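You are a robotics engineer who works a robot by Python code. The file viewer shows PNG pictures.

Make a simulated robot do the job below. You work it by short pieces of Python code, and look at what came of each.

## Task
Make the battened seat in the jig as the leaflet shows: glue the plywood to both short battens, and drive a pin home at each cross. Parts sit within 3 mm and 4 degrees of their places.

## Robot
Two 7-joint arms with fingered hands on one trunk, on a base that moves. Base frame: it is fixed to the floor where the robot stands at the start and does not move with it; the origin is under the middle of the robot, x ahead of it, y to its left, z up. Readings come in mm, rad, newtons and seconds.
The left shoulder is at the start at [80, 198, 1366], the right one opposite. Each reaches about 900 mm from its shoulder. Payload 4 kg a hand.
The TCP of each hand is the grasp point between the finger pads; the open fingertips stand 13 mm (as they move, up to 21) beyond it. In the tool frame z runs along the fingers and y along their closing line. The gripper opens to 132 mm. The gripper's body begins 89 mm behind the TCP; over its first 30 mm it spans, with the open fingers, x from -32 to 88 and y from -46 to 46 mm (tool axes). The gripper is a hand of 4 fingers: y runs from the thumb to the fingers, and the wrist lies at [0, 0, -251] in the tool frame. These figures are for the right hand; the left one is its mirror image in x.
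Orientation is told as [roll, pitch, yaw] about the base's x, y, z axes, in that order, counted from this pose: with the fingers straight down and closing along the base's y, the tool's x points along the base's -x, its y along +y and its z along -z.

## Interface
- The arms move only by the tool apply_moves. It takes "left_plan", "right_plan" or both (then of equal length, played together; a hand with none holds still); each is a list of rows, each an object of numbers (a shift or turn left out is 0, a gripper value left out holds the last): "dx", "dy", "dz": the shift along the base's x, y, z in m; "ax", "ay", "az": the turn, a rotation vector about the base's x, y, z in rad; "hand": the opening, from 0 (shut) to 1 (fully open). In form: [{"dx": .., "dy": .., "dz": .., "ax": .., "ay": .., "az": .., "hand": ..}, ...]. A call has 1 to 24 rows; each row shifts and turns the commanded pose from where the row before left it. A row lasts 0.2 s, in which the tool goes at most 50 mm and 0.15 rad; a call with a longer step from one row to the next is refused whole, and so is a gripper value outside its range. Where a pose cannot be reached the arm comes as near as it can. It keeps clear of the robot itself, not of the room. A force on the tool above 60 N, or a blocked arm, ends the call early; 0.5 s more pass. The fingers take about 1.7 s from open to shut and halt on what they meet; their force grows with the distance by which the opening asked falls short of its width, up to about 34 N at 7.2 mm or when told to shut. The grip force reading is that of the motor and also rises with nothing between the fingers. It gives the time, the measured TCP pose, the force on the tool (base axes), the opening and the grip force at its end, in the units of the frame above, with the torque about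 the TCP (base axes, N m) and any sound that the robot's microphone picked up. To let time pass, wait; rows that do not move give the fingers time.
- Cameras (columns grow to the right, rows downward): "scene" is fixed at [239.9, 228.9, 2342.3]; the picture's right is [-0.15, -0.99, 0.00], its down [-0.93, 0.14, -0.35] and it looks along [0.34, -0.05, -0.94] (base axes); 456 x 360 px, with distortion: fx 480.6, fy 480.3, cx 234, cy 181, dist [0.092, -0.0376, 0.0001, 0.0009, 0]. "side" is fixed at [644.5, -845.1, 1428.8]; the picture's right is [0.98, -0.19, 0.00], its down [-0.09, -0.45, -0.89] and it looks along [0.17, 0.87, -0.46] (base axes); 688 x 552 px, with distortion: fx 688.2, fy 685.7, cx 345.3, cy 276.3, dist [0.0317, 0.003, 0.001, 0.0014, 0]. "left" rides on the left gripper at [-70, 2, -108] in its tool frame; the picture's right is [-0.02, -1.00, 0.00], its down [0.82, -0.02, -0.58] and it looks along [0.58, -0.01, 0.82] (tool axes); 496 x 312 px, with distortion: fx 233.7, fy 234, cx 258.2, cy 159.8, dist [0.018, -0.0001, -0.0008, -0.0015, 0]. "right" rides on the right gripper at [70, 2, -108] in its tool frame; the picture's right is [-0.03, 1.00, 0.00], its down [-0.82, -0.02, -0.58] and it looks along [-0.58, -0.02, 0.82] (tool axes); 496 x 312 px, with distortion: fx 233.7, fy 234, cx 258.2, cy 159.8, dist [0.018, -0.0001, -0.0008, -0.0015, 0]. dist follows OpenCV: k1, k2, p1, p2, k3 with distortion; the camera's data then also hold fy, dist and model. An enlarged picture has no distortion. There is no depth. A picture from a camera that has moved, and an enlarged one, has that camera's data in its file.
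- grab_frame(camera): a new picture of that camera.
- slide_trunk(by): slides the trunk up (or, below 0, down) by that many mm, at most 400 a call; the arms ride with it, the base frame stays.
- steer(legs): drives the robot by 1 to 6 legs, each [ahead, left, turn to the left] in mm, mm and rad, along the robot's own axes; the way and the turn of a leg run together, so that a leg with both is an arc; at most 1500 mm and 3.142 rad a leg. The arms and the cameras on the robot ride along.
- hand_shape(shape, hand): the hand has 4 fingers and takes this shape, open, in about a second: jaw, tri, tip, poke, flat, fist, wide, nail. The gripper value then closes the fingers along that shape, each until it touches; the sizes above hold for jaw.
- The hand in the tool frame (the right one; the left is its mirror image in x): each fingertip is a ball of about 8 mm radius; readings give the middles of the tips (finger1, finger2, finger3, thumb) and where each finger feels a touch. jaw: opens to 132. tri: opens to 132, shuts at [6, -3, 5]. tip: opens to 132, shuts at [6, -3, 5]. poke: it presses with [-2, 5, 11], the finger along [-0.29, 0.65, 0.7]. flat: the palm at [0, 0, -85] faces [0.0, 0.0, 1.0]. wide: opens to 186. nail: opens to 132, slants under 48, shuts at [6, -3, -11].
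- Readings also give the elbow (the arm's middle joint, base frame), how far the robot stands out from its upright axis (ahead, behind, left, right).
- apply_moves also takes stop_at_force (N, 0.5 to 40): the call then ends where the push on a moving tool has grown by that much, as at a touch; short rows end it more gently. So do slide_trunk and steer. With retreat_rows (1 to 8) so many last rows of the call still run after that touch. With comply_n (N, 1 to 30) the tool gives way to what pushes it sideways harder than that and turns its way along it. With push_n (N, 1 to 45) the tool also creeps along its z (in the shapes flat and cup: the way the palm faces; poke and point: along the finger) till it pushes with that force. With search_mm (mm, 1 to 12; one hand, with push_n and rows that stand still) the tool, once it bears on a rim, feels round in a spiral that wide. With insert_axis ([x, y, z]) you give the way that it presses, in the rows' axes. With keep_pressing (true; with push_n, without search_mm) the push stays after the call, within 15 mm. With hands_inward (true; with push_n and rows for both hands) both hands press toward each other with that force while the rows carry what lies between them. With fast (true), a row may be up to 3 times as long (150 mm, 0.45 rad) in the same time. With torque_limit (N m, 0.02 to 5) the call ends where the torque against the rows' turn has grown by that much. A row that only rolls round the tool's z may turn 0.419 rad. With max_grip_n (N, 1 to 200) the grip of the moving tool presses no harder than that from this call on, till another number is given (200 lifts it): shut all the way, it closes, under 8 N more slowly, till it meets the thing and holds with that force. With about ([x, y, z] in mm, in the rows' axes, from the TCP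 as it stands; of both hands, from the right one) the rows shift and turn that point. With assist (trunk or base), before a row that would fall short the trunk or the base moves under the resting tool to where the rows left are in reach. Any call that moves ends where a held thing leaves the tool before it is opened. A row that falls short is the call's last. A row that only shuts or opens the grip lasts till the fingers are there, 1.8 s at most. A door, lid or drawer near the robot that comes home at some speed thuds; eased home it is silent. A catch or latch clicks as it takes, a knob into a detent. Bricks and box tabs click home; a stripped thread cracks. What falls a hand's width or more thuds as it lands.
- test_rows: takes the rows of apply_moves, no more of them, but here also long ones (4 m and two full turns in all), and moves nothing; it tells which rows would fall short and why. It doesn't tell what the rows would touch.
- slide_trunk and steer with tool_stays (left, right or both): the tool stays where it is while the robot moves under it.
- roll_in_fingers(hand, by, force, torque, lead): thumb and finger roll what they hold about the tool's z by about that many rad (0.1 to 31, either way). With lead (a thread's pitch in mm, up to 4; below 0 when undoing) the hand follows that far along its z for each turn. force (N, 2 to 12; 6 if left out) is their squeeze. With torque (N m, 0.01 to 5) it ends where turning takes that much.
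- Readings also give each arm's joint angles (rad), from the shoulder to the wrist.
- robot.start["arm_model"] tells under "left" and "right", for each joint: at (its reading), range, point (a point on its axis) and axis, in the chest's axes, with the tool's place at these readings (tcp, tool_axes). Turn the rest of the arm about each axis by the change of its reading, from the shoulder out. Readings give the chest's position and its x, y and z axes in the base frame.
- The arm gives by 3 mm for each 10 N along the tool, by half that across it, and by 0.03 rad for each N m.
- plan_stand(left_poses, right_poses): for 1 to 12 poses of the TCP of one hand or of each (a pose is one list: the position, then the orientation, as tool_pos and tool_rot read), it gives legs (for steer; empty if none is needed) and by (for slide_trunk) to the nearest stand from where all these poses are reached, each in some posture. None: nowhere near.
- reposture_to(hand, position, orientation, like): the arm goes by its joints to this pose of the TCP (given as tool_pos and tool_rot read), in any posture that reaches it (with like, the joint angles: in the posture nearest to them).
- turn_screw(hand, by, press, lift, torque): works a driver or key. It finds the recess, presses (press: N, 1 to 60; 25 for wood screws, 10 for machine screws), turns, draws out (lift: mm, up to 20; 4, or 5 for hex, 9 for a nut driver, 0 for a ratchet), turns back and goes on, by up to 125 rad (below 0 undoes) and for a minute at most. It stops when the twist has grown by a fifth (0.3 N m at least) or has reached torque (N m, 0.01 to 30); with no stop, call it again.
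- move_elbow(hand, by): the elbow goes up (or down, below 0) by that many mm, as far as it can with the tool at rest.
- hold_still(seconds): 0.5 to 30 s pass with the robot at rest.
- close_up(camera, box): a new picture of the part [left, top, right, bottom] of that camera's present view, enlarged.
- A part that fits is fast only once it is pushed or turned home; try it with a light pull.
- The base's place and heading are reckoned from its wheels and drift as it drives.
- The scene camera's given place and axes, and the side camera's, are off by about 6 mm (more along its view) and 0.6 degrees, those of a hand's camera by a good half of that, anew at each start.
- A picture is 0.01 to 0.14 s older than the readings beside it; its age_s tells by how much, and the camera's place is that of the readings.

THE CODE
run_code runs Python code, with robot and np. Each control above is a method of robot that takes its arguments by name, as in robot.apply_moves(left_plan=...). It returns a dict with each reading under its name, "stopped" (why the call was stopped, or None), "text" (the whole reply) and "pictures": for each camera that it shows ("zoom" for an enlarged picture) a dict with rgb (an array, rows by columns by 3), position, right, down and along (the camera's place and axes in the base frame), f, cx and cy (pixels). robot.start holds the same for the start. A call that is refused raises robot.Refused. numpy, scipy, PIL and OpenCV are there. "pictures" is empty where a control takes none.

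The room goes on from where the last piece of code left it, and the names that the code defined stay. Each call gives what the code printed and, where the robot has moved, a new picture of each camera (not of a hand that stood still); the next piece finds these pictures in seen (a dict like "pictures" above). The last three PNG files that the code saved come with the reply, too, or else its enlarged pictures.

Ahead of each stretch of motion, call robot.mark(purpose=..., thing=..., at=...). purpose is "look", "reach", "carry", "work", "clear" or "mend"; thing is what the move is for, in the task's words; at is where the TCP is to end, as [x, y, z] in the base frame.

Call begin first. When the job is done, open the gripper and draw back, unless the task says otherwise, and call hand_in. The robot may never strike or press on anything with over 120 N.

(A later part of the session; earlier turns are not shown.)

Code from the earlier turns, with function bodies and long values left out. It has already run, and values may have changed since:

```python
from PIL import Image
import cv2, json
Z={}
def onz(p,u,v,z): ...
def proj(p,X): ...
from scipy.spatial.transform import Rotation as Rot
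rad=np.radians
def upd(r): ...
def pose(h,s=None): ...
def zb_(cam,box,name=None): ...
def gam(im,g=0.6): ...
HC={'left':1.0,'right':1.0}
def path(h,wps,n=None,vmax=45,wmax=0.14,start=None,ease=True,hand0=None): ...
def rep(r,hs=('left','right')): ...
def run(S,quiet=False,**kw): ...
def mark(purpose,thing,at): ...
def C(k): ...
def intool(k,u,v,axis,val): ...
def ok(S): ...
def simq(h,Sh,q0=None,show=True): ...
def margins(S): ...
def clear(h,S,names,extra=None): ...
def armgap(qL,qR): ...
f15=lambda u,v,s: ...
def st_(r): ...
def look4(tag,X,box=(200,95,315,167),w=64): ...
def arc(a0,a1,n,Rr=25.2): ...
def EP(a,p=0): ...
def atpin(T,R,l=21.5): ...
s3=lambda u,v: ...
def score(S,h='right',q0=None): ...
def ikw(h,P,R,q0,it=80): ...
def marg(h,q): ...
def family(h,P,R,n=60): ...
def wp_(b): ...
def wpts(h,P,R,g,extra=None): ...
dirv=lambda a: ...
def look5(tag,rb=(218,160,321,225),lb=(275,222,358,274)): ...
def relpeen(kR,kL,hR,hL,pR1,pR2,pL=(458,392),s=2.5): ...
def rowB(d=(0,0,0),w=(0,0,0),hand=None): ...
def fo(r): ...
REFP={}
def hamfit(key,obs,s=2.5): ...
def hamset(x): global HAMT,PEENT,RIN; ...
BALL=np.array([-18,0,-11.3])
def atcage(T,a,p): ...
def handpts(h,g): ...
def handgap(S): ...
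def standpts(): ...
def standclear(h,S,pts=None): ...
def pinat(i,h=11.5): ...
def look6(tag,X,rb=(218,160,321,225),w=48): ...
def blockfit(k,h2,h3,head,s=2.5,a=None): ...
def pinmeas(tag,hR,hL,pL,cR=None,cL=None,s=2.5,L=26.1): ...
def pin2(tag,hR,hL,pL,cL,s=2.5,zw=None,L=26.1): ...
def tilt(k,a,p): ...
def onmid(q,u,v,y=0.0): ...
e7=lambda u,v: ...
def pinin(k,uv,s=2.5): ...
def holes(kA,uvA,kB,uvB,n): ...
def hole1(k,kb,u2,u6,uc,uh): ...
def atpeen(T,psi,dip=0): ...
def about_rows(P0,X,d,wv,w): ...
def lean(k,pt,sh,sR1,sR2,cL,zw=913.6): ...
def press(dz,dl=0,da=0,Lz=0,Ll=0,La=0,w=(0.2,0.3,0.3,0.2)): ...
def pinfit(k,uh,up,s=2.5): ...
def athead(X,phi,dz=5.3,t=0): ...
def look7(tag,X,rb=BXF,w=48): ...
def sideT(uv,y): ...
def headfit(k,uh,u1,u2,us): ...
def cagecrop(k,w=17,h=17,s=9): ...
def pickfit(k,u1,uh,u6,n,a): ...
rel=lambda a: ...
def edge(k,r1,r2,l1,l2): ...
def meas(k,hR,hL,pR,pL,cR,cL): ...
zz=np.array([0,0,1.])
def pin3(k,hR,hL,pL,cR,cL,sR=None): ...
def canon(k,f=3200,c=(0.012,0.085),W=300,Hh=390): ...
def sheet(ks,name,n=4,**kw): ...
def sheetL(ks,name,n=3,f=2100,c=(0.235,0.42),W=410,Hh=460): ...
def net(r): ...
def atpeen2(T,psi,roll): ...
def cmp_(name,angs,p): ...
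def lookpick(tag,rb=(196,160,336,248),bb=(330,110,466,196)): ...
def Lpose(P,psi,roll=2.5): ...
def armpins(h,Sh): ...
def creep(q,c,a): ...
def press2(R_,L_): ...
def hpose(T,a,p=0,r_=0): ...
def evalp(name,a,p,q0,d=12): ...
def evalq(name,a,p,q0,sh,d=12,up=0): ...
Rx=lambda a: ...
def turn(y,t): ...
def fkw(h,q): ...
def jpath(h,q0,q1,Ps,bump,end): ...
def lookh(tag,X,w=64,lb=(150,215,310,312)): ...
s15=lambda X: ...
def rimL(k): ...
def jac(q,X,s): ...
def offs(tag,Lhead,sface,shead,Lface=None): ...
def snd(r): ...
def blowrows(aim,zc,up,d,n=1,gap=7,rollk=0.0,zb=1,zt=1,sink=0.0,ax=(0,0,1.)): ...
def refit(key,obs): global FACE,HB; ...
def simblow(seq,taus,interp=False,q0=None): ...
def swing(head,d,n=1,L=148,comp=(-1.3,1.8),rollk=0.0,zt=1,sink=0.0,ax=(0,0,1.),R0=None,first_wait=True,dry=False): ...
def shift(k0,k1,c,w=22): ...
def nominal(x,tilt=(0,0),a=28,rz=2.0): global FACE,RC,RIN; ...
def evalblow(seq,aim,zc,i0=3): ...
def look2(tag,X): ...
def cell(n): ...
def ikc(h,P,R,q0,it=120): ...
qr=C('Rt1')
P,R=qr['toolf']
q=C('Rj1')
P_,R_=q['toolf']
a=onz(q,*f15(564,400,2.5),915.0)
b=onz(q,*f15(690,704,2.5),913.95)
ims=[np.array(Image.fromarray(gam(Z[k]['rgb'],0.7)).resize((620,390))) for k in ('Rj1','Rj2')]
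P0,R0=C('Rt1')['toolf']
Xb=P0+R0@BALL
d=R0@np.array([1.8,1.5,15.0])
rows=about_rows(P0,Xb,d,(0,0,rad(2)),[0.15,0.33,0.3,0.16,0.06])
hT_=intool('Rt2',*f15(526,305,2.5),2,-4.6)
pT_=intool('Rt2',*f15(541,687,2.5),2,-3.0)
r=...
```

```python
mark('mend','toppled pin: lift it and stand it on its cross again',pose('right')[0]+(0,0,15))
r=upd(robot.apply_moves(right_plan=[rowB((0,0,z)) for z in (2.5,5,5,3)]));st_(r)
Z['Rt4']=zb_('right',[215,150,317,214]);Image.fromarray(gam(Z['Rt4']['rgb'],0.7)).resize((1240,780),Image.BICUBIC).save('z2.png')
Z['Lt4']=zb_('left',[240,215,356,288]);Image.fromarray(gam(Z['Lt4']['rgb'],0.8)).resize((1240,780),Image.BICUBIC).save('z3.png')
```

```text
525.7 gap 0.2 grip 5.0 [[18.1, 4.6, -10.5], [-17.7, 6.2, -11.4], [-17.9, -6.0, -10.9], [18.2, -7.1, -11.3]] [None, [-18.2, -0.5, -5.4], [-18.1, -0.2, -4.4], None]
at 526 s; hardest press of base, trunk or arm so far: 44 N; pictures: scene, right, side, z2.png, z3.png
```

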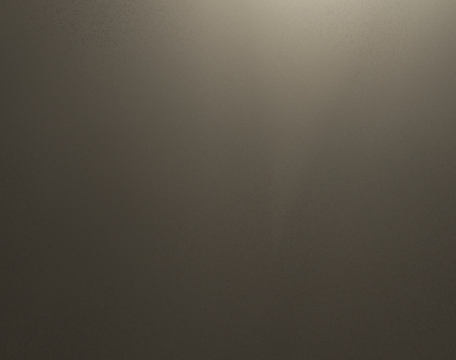

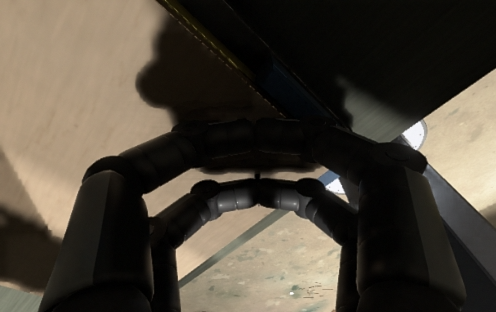

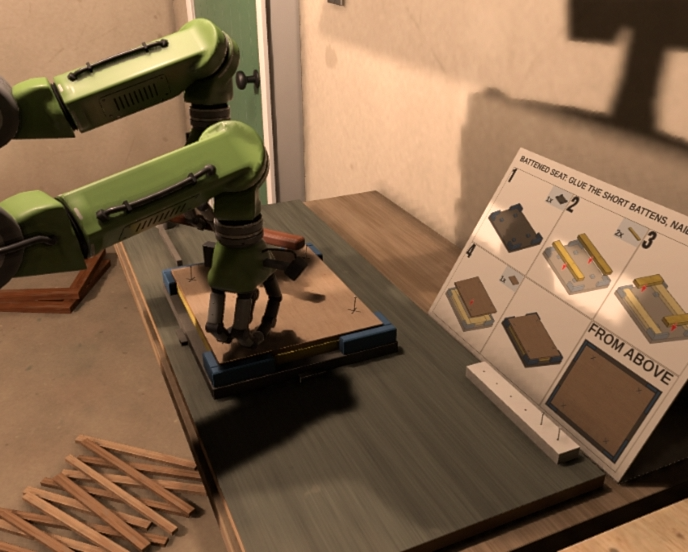

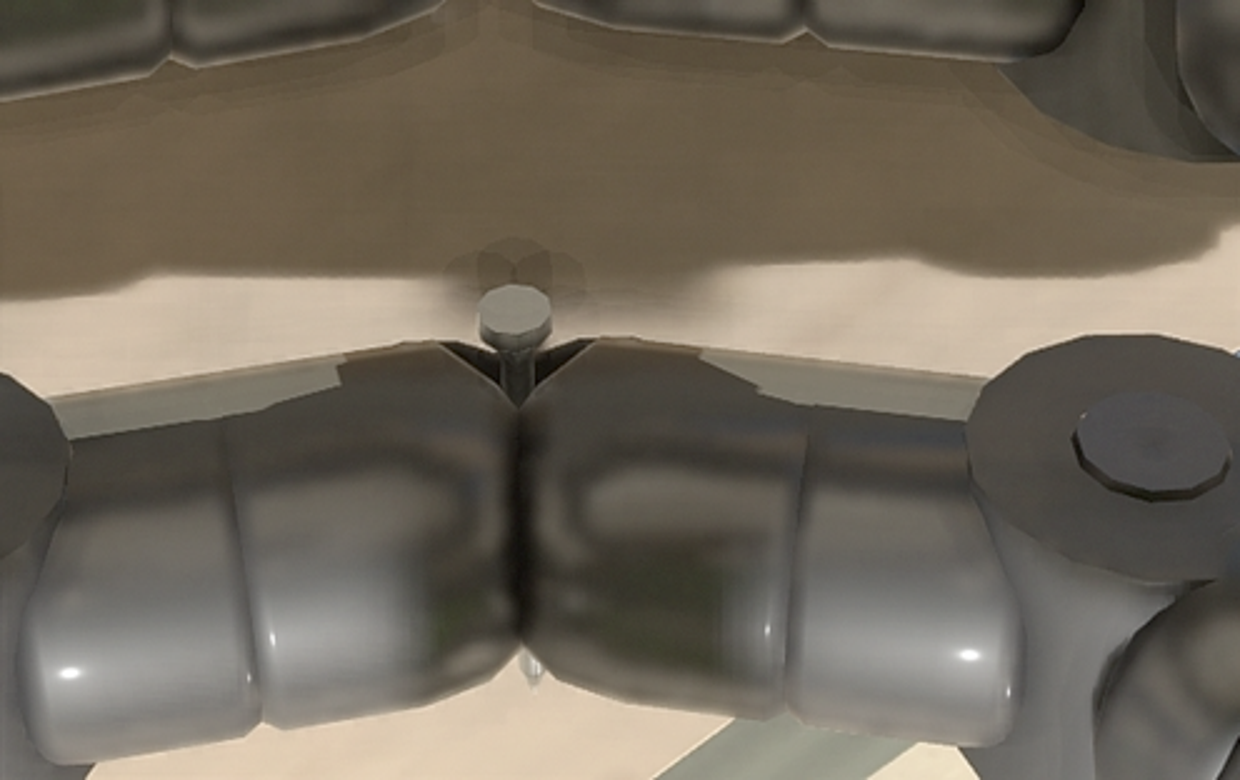

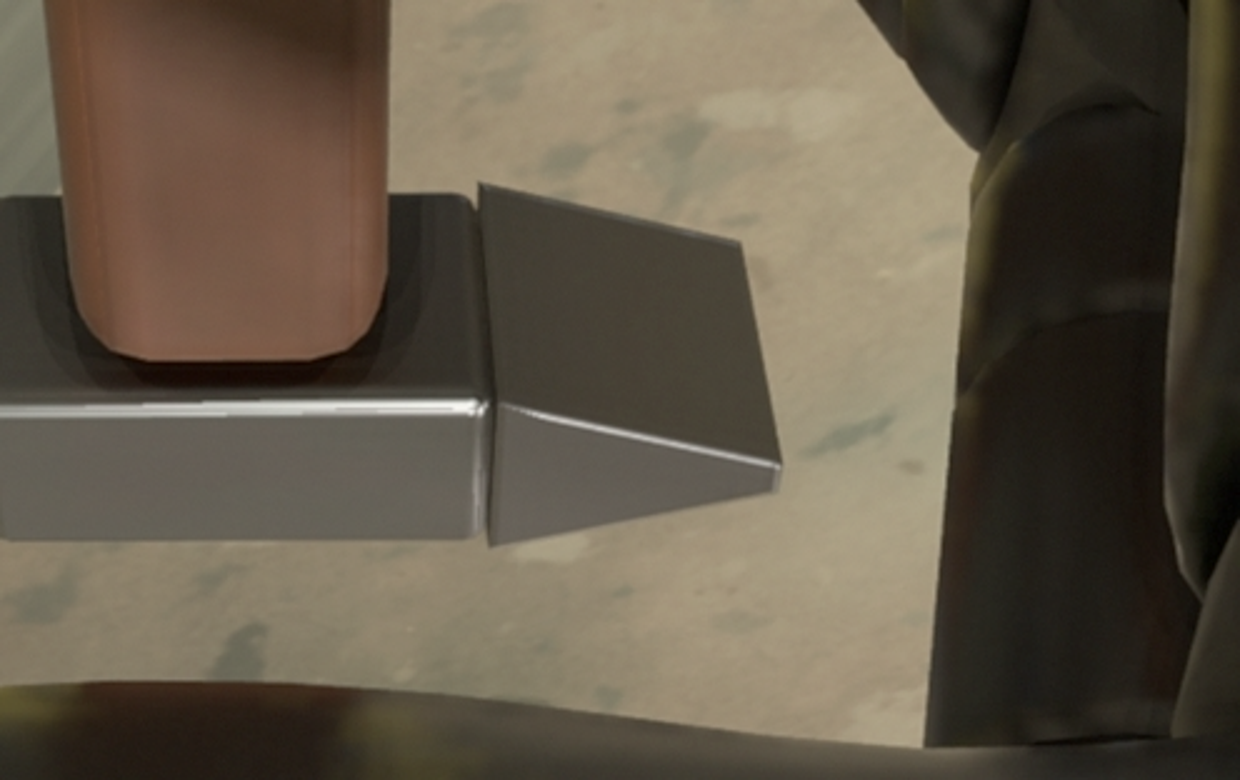

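```python
hT,pT=pinfit('Rt4',(514,308),(534,690))
x=hamfit('Lt4',dict(eb=(741,242),et=(781,465),bb=(480,184),bt=(499,402),bf=(491,546)));hamset(x);print(PEENT)
aa=-18;dv,lv=dirv(aa),dirv(aa+90);PP=6
X0=np.array([615.6,-181.0,913.2])
RE=EP(aa,PP);Pe=X0+(0,0,4)-RE@pT
PR0,RR0=pose('right');PL0,RL0=pose('left')
Pl,Rl=atpeen2(X0+dv*17+(0,0,31.0),aa,2.5);u_=Rl@RIN@(REFP['et']-REFP['eb']);print(Pl,Pe,'edge lean',np.degrees([u_@dv/u_[2],u_@lv/u_[2]]))
WR=[(PR0+(-4,5,20),EP(-43,74)),((627,-188,966),EP(-31,42)),((623,-183,966),EP(-21,15)),(Pe,RE)]
SR=path('right',WR)
SL=path('left',[Lpose((700,-90,992),15),Lpose((712,-200,980),0),Lpose((678,-292,966),-13),(Pl,Rl)])
print(len(SR),len(SL))
for dly in (6,8,10):
    n=max(len(SR),dly+len(SL))
    S={'right':SR+[SR[-1]]*(n-len(SR)),'left':[SL[0]]*dly+SL+[SL[-1]]*(n-dly-len(SL))}
    QL,QR=simq('left',S['left'],show=False),simq('right',S['right'],show=False)
    print(dly,n,handgap(S),[round(armgap(a,b)) for a,b in zip(QL,QR)])
print(standclear('right',SR).min(),clear('right',SR,['top','fences'],np.array([[-38,0,0,1]])));print(standclear('left',SL),clear('left',SL,['top','leaf'],HAMT));print(margins(S),ok(S));print(np.round(QL[-12:],2))
```

```text
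head [-10.66  -0.14  -4.21] point [-36.74   0.18  -3.1 ] tilt 2.4
in-grip rot deg [-0.6  0.2 -2.6] t [ 1.3 -0.5  0.2] res 1.31
world tilt vs hanging ref (about dv, lv, z) deg [-2.2  5.9  5.8]
[105.67 -48.09  17.22]
[ 637.51 -302.58  958.64] [ 622.24 -182.97  953.41] edge lean [0.94 0.64]
14 11
6 17 [81 78 75 74 75 76 79 72 48 28 31 35 47 41 33 18 11] [132, 123, 106, 84, 66, 53, 44, 33, 26, 25, 47, 84, 124, 134, 135, 111, 98]
8 19 [81 78 75 74 75 76 79 81 87 77 54 44 43 47 51 41 33 18 11] [132, 123, 106, 84, 66, 53, 44, 45, 53, 54, 62, 81, 110, 124, 129, 134, 135, 111, 98]
10 21 [81 78 75 74 75 76 79 81 87 91 93 82 67 57 47 47 51 41 33 18 11] [132, 123, 106, 84, 66, 53, 44, 45, 53, 63, 82, 102, 120, 128, 123, 124, 129, 134, 135, 111, 98]
114 {'top': array([11, 13, 18, 21, 23, 25, 26, 24, 21, 19, 17, 15,  7,  2]), 'fences': array([11, 14, 18, 21, 23, 25, 26, 25, 22, 19, 17, 15,  7,  2])}
[ 60  57  50  41  57  80  77  67  67  89 101] {'top': array([75, 72, 65, 62, 57, 53, 48, 43, 36, 30, 28]), 'leaf': array([234, 229, 226, 228, 233, 233, 226, 216, 222, 239, 249])}
right end [-0.86, -0.43, 0.9, 0.9, 1.21, 1.37, -0.21] min [-0.86, -0.47, 0.9, 0.52, 1.21, 1.37, -1.18] max [-0.3, 0.09, 1.28, 0.94, 2.41, 2.13, -0.21] err 0.0
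  column clearance 77
left end [-0.64, 0.66, 0.59, 0.43, 0.69, -2.09, 0.97] min [-0.64, 0.2, 0.36, 0.34, 0.63, -2.41, 0.95] max [-0.02, 0.91, 1.24, 0.44, 0.98, -1.98, 1.49] err 0.0
  column clearance 127
True True
[[-0.02  0.2   1.24  0.41  0.98 -2.41  1.49]
 [-0.02  0.2   1.24  0.41  0.98 -2.41  1.49]
 [-0.06  0.24  1.18  0.42  0.95 -2.39  1.45]
 [-0.14  0.32  1.07  0.43  0.89 -2.35  1.38]
 [-0.23  0.42  0.95  0.44  0.82 -2.29  1.29]
 [-0.3   0.53  0.82  0.42  0.77 -2.23  1.22]
 [-0.37  0.66  0.68  0.39  0.73 -2.16  1.14]
 [-0.44  0.8   0.51  0.36  0.68 -2.07  1.05]
 [-0.51  0.9   0.39  0.34  0.64 -2.    1.  ]
 [-0.58  0.91  0.36  0.34  0.63 -1.98  0.95]
 [-0.62  0.75  0.51  0.4   0.67 -2.05  0.96]
 [-0.64  0.66  0.59  0.43  0.69 -2.09  0.97]]
at 526 s; hardest press of base, trunk or arm so far: 44 N; pictures: scene, side
```

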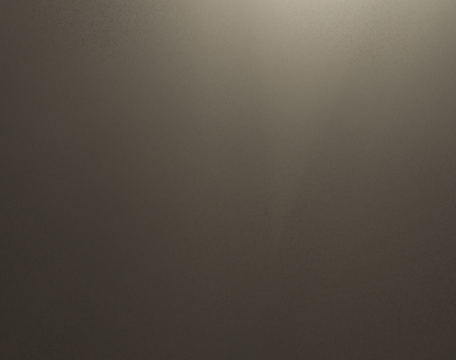

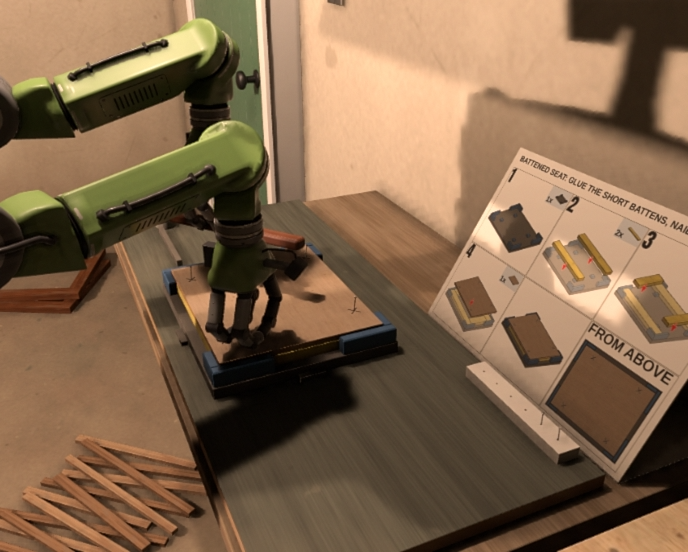

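```python
PP=3;RE=EP(aa,PP);Pe=X0+(0,0,4)-RE@pT
WR=[(PR0+(-4,3,20),EP(-44,74)),((627,-190,966),EP(-33,42)),((622,-184,966),EP(-22,13)),(Pe,RE)]
SR=path('right',WR)
Pl,Rl=atpeen2(X0+dv*16+(0,0,31.0),aa,2.5)
SL=path('left',[Lpose((698,-90,992),15),Lpose((706,-200,980),0),Lpose((675,-292,966),-13),(Pl,Rl)])
dly=9;n=max(len(SR),dly+len(SL))
S={'right':SR+[SR[-1]]*(n-len(SR)),'left':[SL[0]]*dly+SL+[SL[-1]]*(n-dly-len(SL))}
QL,QR=simq('left',S['left'],show=False),simq('right',S['right'],show=False)
hg=handgap(S);ag=[round(armgap(a,b)) for a,b in zip(QL,QR)];print(n,hg,ag,clear('right',SR,['top','fences','base','bench']))
if hg.min()>=8 and min(ag)>35 and margins(S) and ok(S):
    mark('mend','toppled pin to the near right cross, hammer brought beside it',Pe)
    r=run(S);st_(r)
    look5('t5',rb=(205,150,325,225),lb=(264,212,380,285))
```

```text
20 [81 78 76 75 76 77 79 80 84 89 79 57 46 43 45 49 39 33 20 12] [132, 124, 108, 87, 69, 56, 43, 42, 47, 56, 63, 75, 95, 119, 124, 129, 134, 137, 120, 107] {'top': array([14, 18, 24, 29, 33, 37, 39, 39, 37, 35, 33, 30, 26, 18, 13]), 'fences': array([15, 19, 25, 30, 34, 37, 40, 40, 38, 35, 33, 31, 27, 18, 14]), 'base': array([39, 43, 49, 54, 58, 62, 64, 64, 62, 60, 58, 55, 51, 43, 38]), 'bench': array([58, 62, 68, 73, 77, 81, 83, 83, 81, 79, 76, 74, 63, 47, 39])}
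right end [-0.87, -0.41, 0.87, 0.87, 1.13, 1.4, -0.16] min [-0.87, -0.45, 0.87, 0.52, 1.13, 1.4, -1.18] max [-0.3, 0.09, 1.27, 0.91, 2.41, 2.13, -0.16] err 0.0
  column clearance 77
left end [-0.64, 0.65, 0.6, 0.43, 0.69, -2.09, 0.98] min [-0.64, 0.2, 0.39, 0.35, 0.63, -2.41, 0.97] max [-0.02, 0.88, 1.24, 0.44, 0.98, -1.99, 1.49] err 0.0
  column clearance 127
t 530.7 stopped None
right [ 620.87 -181.53  955.1 ] rpy [  4.81  86.86 167.05] F [-0.44  0.31  0.7 ] T [-0.0, 0.04, 0.02] gap 0.2 grip 5.3 q [-0.869, -0.428, 0.908, 0.857, 1.134, 1.391, -0.168]
left [ 635.84 -303.39  958.7 ] rpy [  -0.34    1.32 -111.82] F [ 1.19 -1.02 -3.1 ] T [-0.13, 0.05, -0.01] gap 19.4 grip 30.6 q [-0.642, 0.646, 0.635, 0.4, 0.688, -2.089, 0.97]
  > left_touch: [[-19.1, 12.7, 5.4], [18.0, 11.6, 3.8], [19.2, -12.6, 4.5], [-18.4, -10.7, 3.9]]
  > left joints allow a turn about the tool's z of: [4.014, -2.094]
  > right joints allow a turn about the tool's z of: [3.316, -3.142]
  > hardest press of base, trunk or arm so far: 44 N
  > stops so far: 3
530.7 gap 0.2 grip 5.3 [[18.1, 4.6, -10.5], [-17.7, 6.2, -11.4], [-17.9, -6.0, -10.9], [18.2, -7.1, -11.3]] None
R [ 621.2  -181.4   954.72] L [ 635.45 -302.44  957.88]
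at 531 s; hardest press of base, trunk or arm so far: 44 N; pictures: scene, right, left, side, z2.png, z3.png
```

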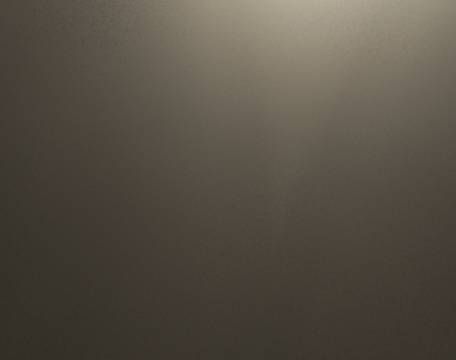

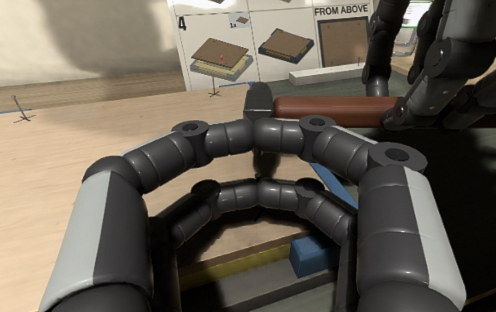

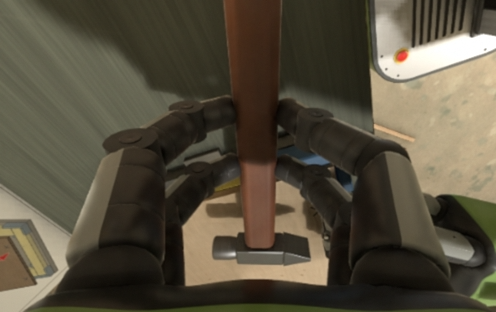

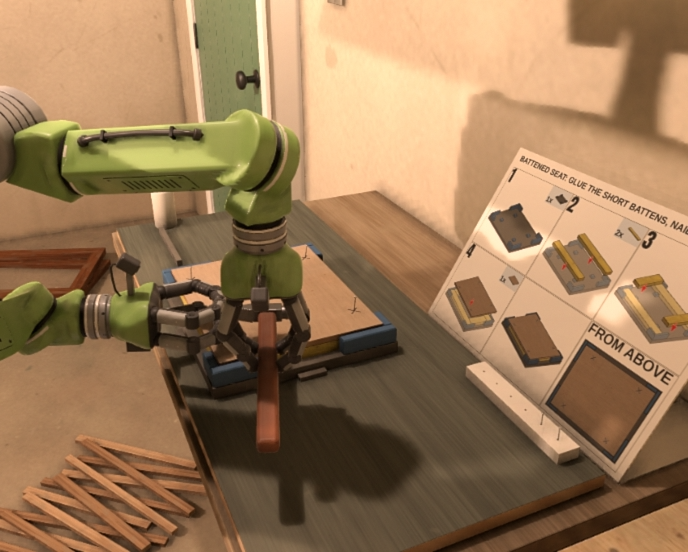

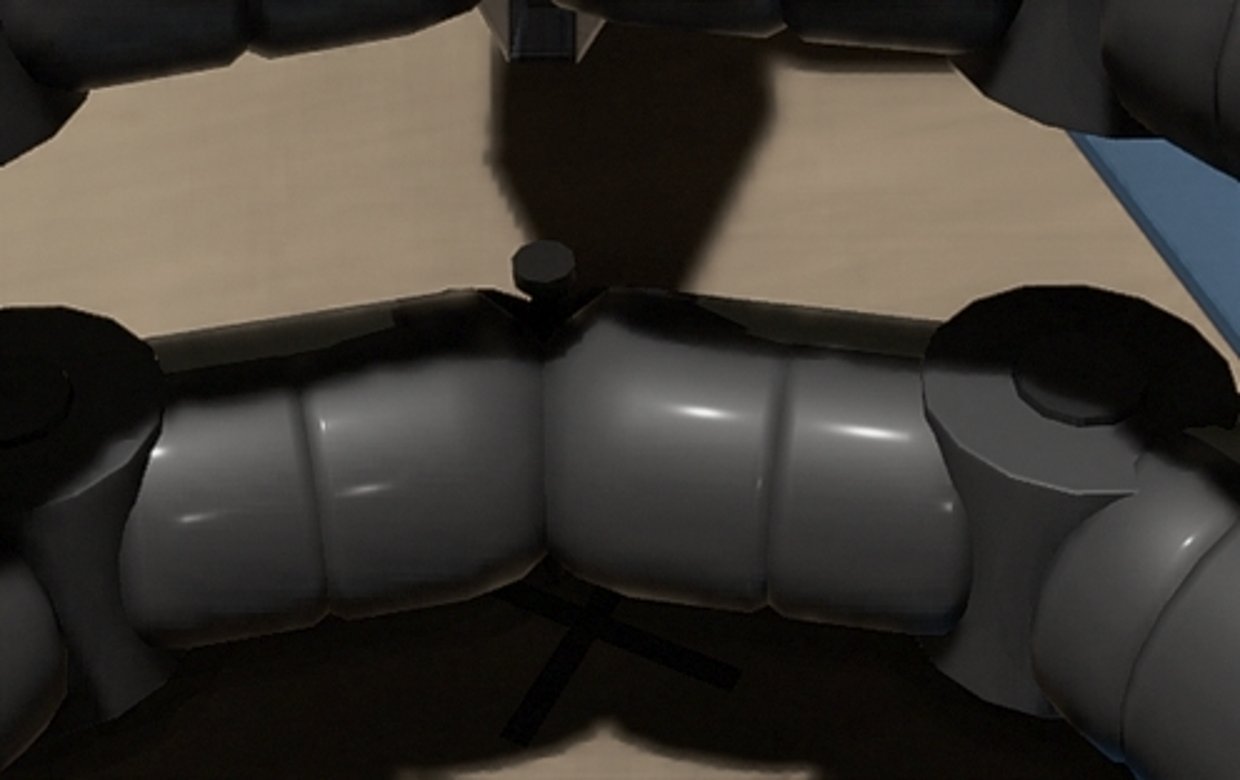

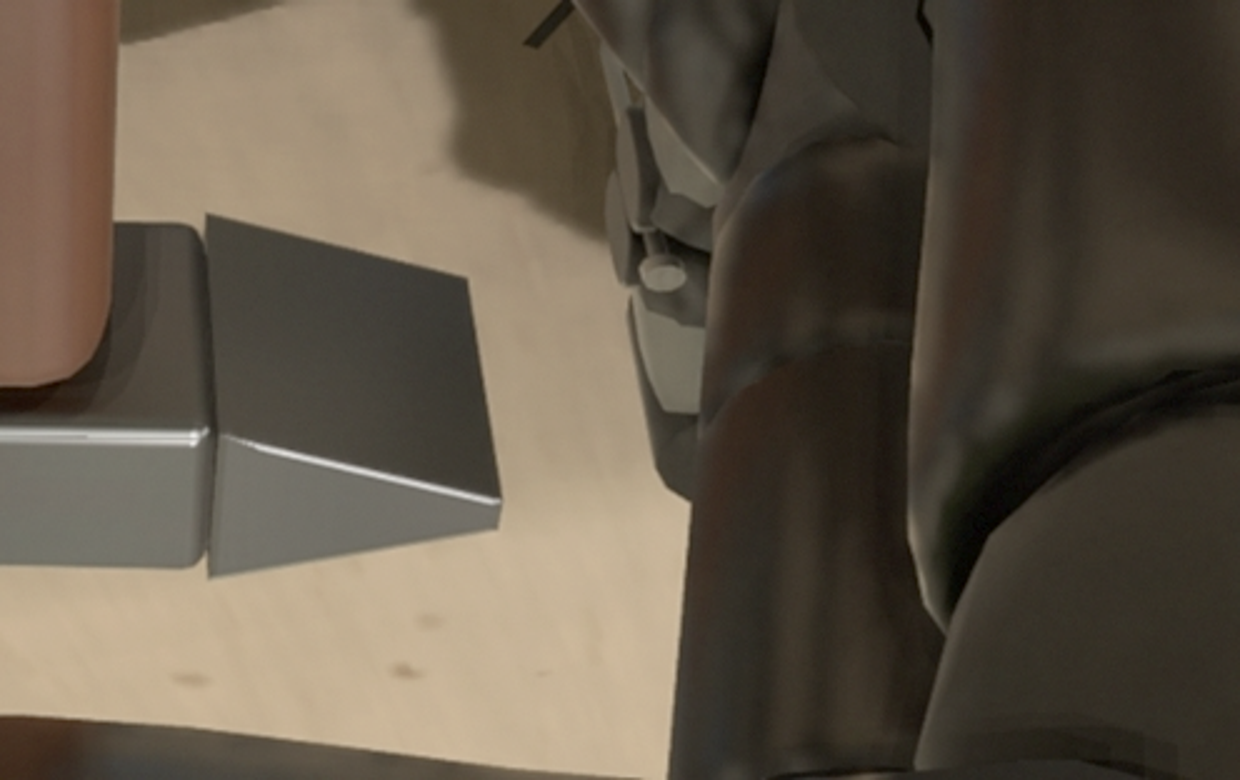

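```python
hd,m=relpeen('Rt5','Lt5',(543,262),(662,276),(576,62),(510,62),pL=(467,279))
x=hamfit('Lt5',dict(eb=(467,279),et=(502,501),bb=(207,215),bt=(221,434),bf=(210,577)));hamset(x);print(PEENT)
PLn,RLn=C('Lt5')['toolf'];u_=RLn@RIN@(REFP['et']-REFP['eb']);print('edge by fit',np.degrees([u_@dv/u_[2],u_@lv/u_[2]]),tilt('Rt5',aa,3))
pe=PLn+RLn@PEENT;print('peen by fit',pe,[(pe-hd)@dv,(pe-hd)@lv,(pe-hd)[2]])
qr=C('Rt5');PRn,RRn=qr['toolf'];pt=PRn+RRn@pT;print('point',pt,'head',PRn+RRn@hT,(proj(qr,pt)+0.5)*2.5,(proj(qr,PRn+RRn@hT)+0.5)*2.5)
for zw in (912.5,913.2,913.9):
    cx=onz(qr,*f15(587,622,2.5),zw);print(zw,cx,'point-cross',np.round([(pt-cx)@dv,(pt-cx)@lv,(pt-cx)[2]],2))
# end of a cross arm, seen by both
ql=C('Lt5')
for uv in ((738,681),(512,738)): print(uv,onz(qr,*f15(*uv,2.5),913.2))
print('left sees arm end',onz(ql,*f15(531,45,2.5),913.2))
a=Z['Rt5']['rgb'].astype(float)[190:312,150:340];a=cv2.GaussianBlur(a,(0,0),0.8);Image.fromarray(np.clip(a*6,0,255).astype(np.uint8)).resize((950,610),Image.BICUBIC).save('z1.png')
```

```text
head [ 616.64 -180.6   943.09] [1.0, 1.0] peen along 16.62 left -0.00 up 1.11 [1.0, 1.0]
in-grip rot deg [ 0.2 -0.  -1.8] t [ 1.2 -0.6  0.3] res 1.22
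world tilt vs hanging ref (about dv, lv, z) deg [ -0.2   3.7 -47. ]
[106.24 -46.69  17.19]
edge by fit [1.89 0.91] [-0.3   0.22  0.25]
peen by fit [ 631.53 -186.09  943.45] [np.float64(15.849160909889807), np.float64(-0.6214998579451946), np.float64(0.3544516028700855)]
point [ 616.17 -180.17  918.22] head [ 616.65 -179.85  944.31] [558.15 589.03] [541.15 264.22]
912.5 [ 617.67 -182.49  912.5 ] point-cross [-2.14  1.75  5.72]
913.2 [ 617.11 -182.31  913.2 ] point-cross [-1.56  1.75  5.02]
913.9 [ 616.56 -182.13  913.9 ] point-cross [-0.98  1.75  4.32]
(738, 681) [ 609.82 -189.52  913.2 ]
(512, 738) [ 610.27 -175.28  913.2 ]
left sees arm end [ 622.06 -177.09  913.2 ]
at 531 s; hardest press of base, trunk or arm so far: 44 N; pictures: z1.png
```

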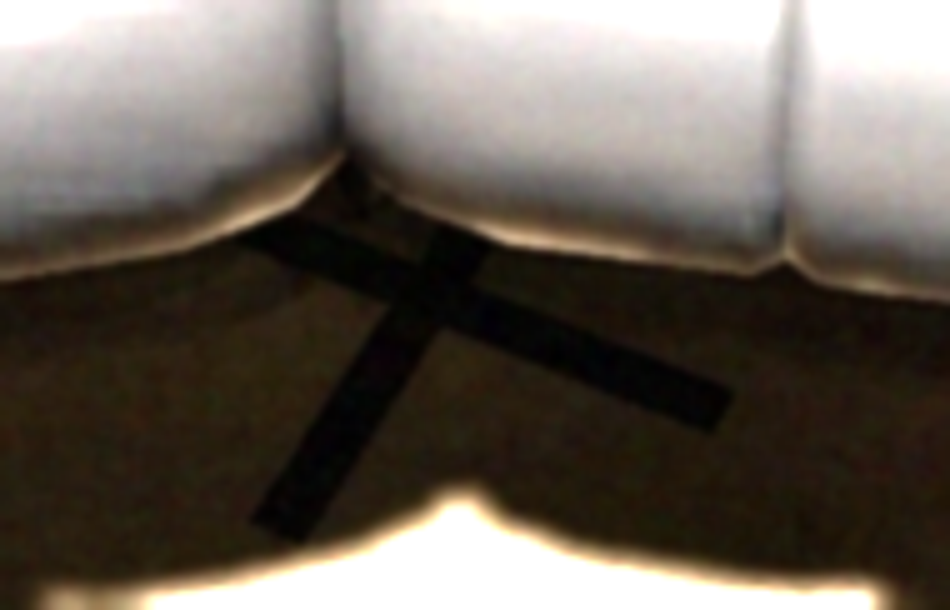

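```python
def edgefit(key,obs,a):
    x=hamfit(key,obs);u_=C(key)['toolf'][1]@Rot.from_rotvec(x[:3]).as_matrix()@(REFP['et']-REFP['eb']);print(key,'edge lean',np.round(np.degrees([u_@dirv(a)/u_[2],u_@dirv(a+90)/u_[2]]),1));return x
xo=edgefit('Lo4',{'eb':(465,345),'bb':(205,271),'bt':(220,493),'et':(501,571),'bf':(199,653)},-18)
xp=hamfit('Lp5',{'eb':(458,239),'bb':(199,164),'bt':(213,386),'et':(495,466),'bf':(191,546)})
u_=C('Lp6')['toolf'][1]@Rot.from_rotvec(xp[:3]).as_matrix()@(REFP['et']-REFP['eb']);print(np.degrees([u_@dirv(22)/u_[2],u_@dirv(112)/u_[2]]))
ims=[np.array(Image.fromarray(gam(Z[k]['rgb'],0.6)).resize((496,312))) for k in ('Ro6','Lo6','Ro7','Lo7','Ro9','Lo9','Rp1','Lp1')]
Image.fromarray(np.vstack([np.hstack(ims[i:i+2]) for i in range(0,8,2)])).save('z1.png')
```

```text
in-grip rot deg [-1.   3.3  1.3] t [ 0.2 -0.2  0.3] res 0.87
world tilt vs hanging ref (about dv, lv, z) deg [  1.    3.1 -46.1]
Lo4 edge lean [0.8 0.1]
in-grip rot deg [-0.9  3.3  1.6] t [ 0.  -0.3  0.3] res 0.83
world tilt vs hanging ref (about dv, lv, z) deg [ -0.3   2.7 -20.3]
[2.25 0.58]
at 531 s; hardest press of base, trunk or arm so far: 44 N; pictures: z1.png
```

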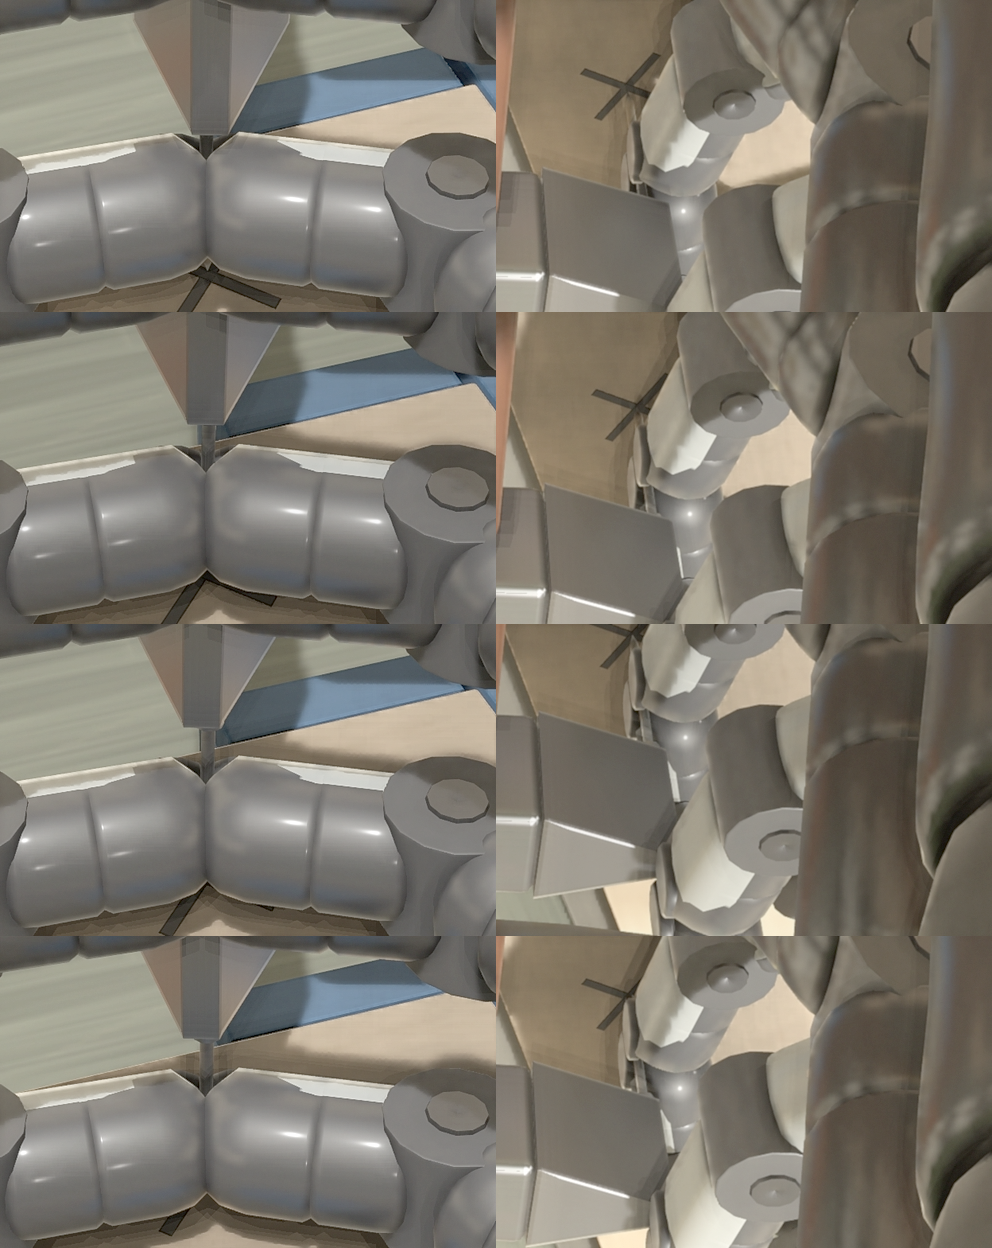

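```python
w=[0.2,0.33,0.3,0.17]
Rr=about_rows(PRn,pt,1.2*dv-1.7*lv-3.0*zz,dv*rad(0.4),w)
L=about_rows(PLn,pe,-10.5*dv-1.5*lv-2.8*zz,lv*rad(1.0)+dv*rad(0.6),w)
mark('mend','pin point onto the near right cross',PRn+1.2*dv-1.7*lv-3.0*zz)
r=upd(robot.apply_moves(left_plan=L+[rowB()]*2,right_plan=Rr+[rowB()]*2));fo(r);st_(r)
def look5(tag,rb=(215,150,317,214),lb=(274,204,370,264),g=0.55):
    Z['R'+tag]=zb_('right',list(rb));Image.fromarray(gam(Z['R'+tag]['rgb'],g)).resize((1240,780),Image.BICUBIC).save('z2.png')
    Z['L'+tag]=zb_('left',list(lb));Image.fromarray(gam(Z['L'+tag]['rgb'],0.7)).resize((1240,780),Image.BICUBIC).save('z3.png')
    print('R',C('R'+tag)['toolf'][0],'L',C('L'+tag)['toolf'][0])
look5('t6')
```

```text
left Fmean [-0.24 -0.3  -2.74] F [ 0.4 -0.2 -3.4] T.dv -0.22 T.lv 0.01
right Fmean [ 0.1  -0.58  0.01] F [0.2 0.1 0. ] T.dv 0.01 T.lv 0.00
532.0 None []
532.0 gap 0.2 grip 5.1 [[18.1, 4.6, -10.5], [-17.7, 6.2, -11.4], [-17.9, -6.0, -10.9], [18.2, -7.1, -11.3]] None
R [ 621.36 -182.1   952.33] L [ 626.23 -301.32  953.97]
at 532 s; hardest press of base, trunk or arm so far: 44 N; pictures: scene, right, left, side, z2.png, z3.png
```

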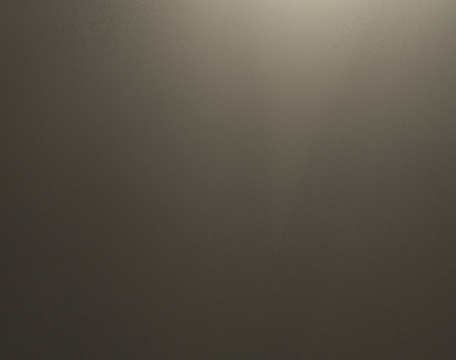

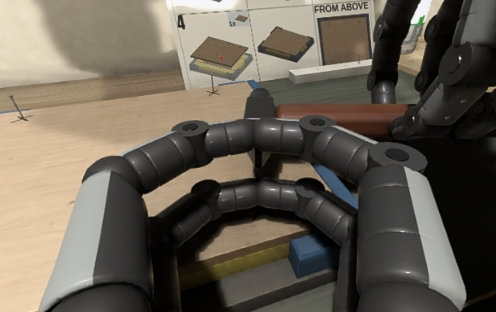

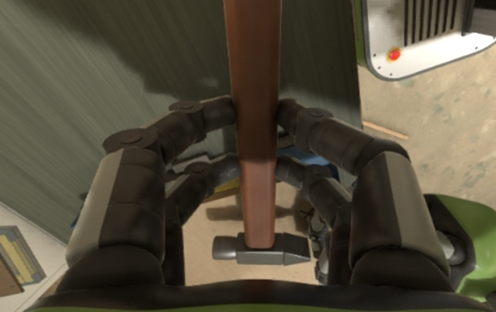

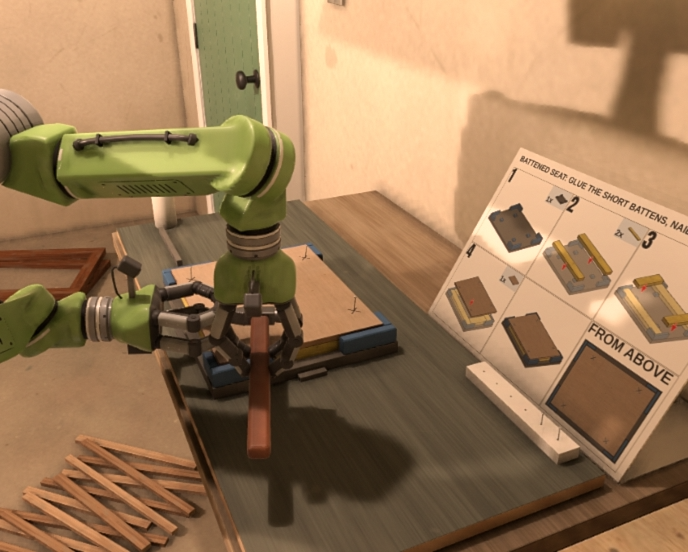

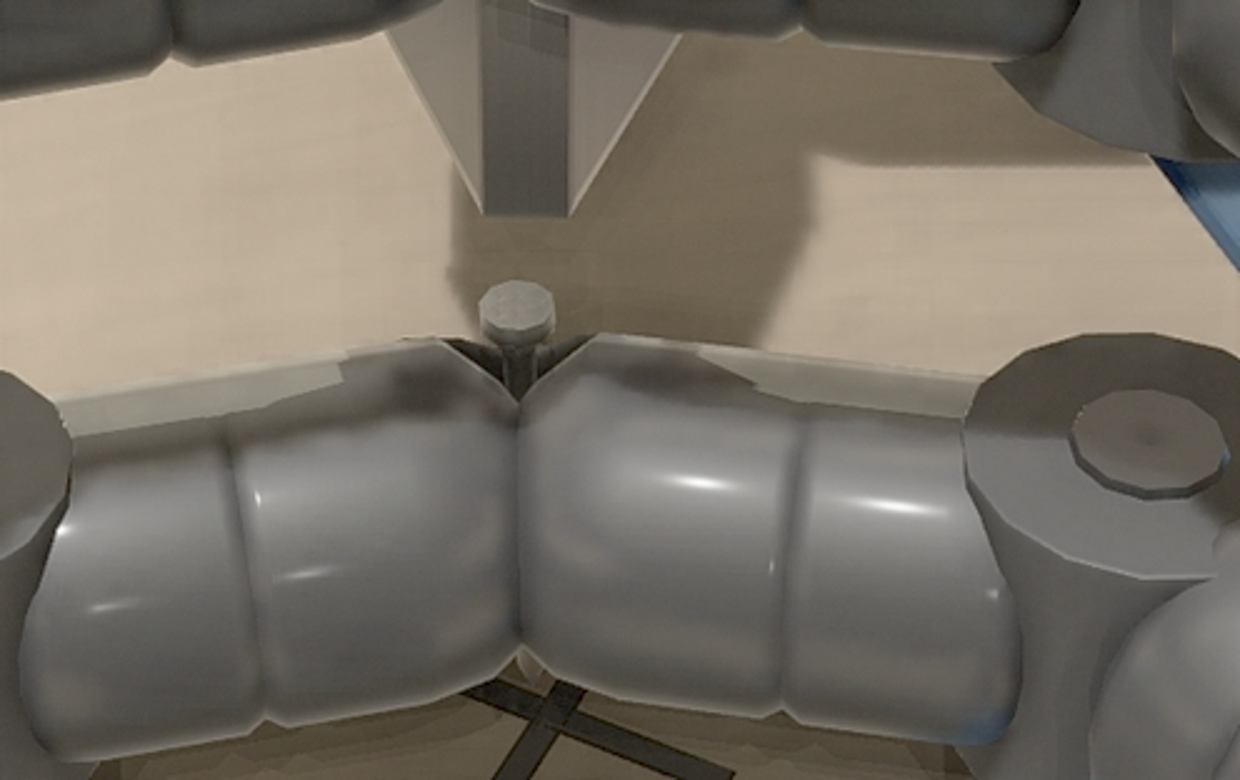

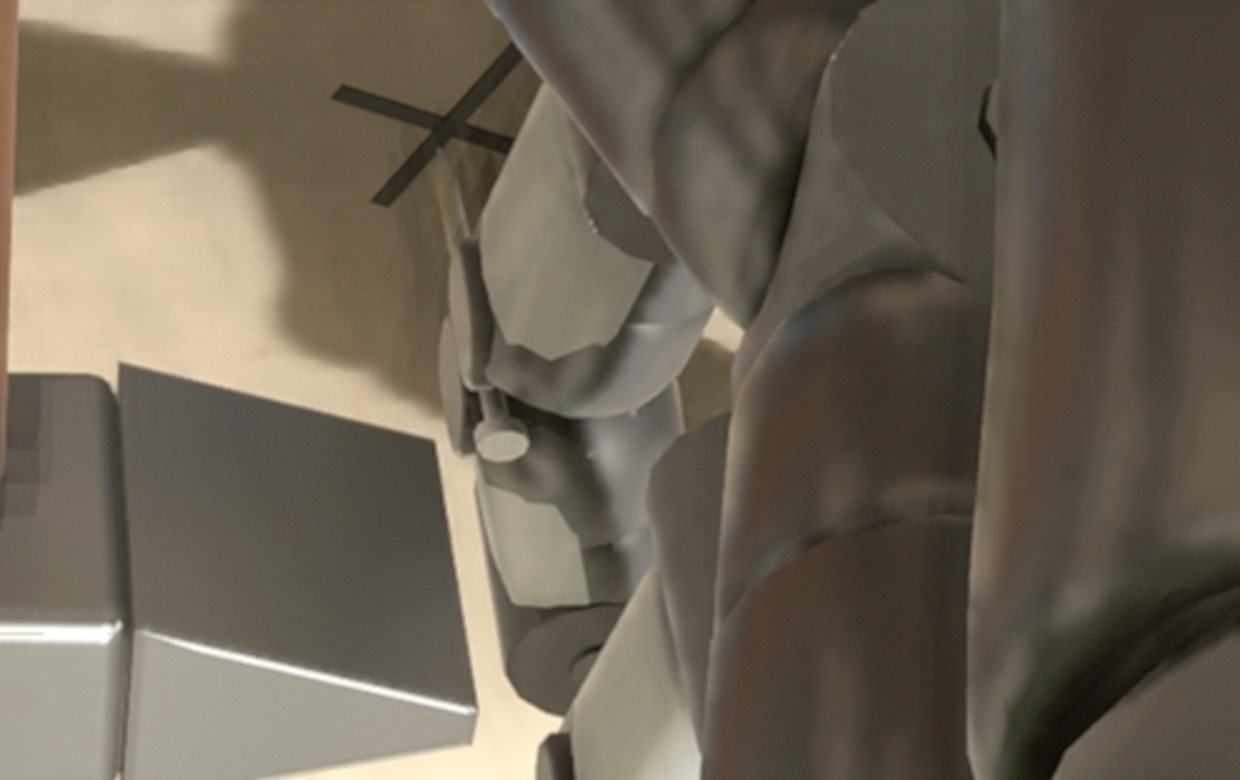

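```python
meas('t6',(517,305),(502,445),(535,688),(438,145),(551,711),(446,126))
hd,m=relpeen('Rt6','Lt6',(517,305),(502,445),(569,216),(483,214),pL=(435,440))
lean('t6',(438,145),(495,415),(520,350),(535,688),(446,126))
edge('t6',(526,215),(527,20),(435,440),(477,710));print(tilt('Rt6',aa,3))
print('FR before:');meas('o5',(516,287),(477,404),(519,678),(426,111),(531,712),(417,74));relpeen('Ro5','Lo5',(516,287),(477,404),(568,220),(483,219),pL=(433,393));lean('o5',(426,111),(470,378),(517,330),(519,678),(417,74));edge('o5',(525,220),(527,20),(433,393),(477,664))
```

```text
errs [0.7, 0.7] [0.6, 0.6] [0.7, 0.7] len 26.3 cross [ 616.64 -181.87  912.59]
point-cross [0.71 0.84 1.06] head-point [ 0.58  0.12 26.32] head-balls [ 9.03 -0.31  4.98]
head [ 618.16 -181.36  939.97] [0.7, 0.7] peen along 5.25 left -0.46 up 1.08 [0.7, 0.7]
t6 lean along 1.4 left 0.2 deg | along if no side lean 1.5 point-cross [0.42 2.16]
t6 edge top leans along 3.6 left -1.9 deg
[0.26 0.22 0.29]
FR before:
errs [1.1, 1.1] [1.0, 1.0] [1.0, 1.0] len 25.9 cross [ 812.2  -184.73  913.01]
point-cross [-0.17  0.59  3.04] head-point [ 1.82 -0.35 25.85] head-balls [ 8.09 -0.52  6.46]
head [ 813.84 -185.01  941.91] [1.1, 1.1] peen along 3.69 left -0.47 up 0.87 [1.1, 1.1]
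o5 lean along 4.5 left -0.8 deg | along if no side lean 4.3 point-cross [-1.23  4.12]
o5 edge top leans along 4.1 left -1.4 deg
at 532 s; hardest press of base, trunk or arm so far: 44 N; pictures: none, as the robot has not moved
```

```python
L=[rowB(-1.6*dv),rowB(-2.6*dv-0.1*lv),rowB(-2.5*dv-0.1*lv),rowB(-1.4*dv-0.1*lv-0.1*zz),rowB(-0.5*dv-0.1*zz)]
Rr=[rowB(-0.1*dv-0.1*lv),rowB(-0.2*lv-0.15*dv),rowB(-0.2*lv-0.15*dv),rowB(-0.15*lv-0.1*dv),rowB()]
mark('work','start the pin at the near right cross again',pose('right')[0]-7*zz)
r=upd(robot.apply_moves(left_plan=L+[rowB()]*3,right_plan=Rr+[rowB()]*3));fo(r);st_(r)
look5('t7')
```

```text
left Fmean [-0.15 -0.06 -3.22] F [-0.  -0.9 -2. ] T.dv -0.18 T.lv 0.03
right Fmean [0.   0.17 0.21] F [ 0.4 -0.4  0.5] T.dv -0.03 T.lv -0.00
533.7 None []
533.7 gap 0.2 grip 5.4 [[18.1, 4.6, -10.5], [-17.7, 6.2, -11.4], [-17.9, -6.0, -10.9], [18.2, -7.1, -11.3]] None
R [ 621.48 -182.3   952.69] L [ 618.56 -299.59  953.81]
at 534 s; hardest press of base, trunk or arm so far: 44 N; pictures: scene, left, side, z2.png, z3.png
```

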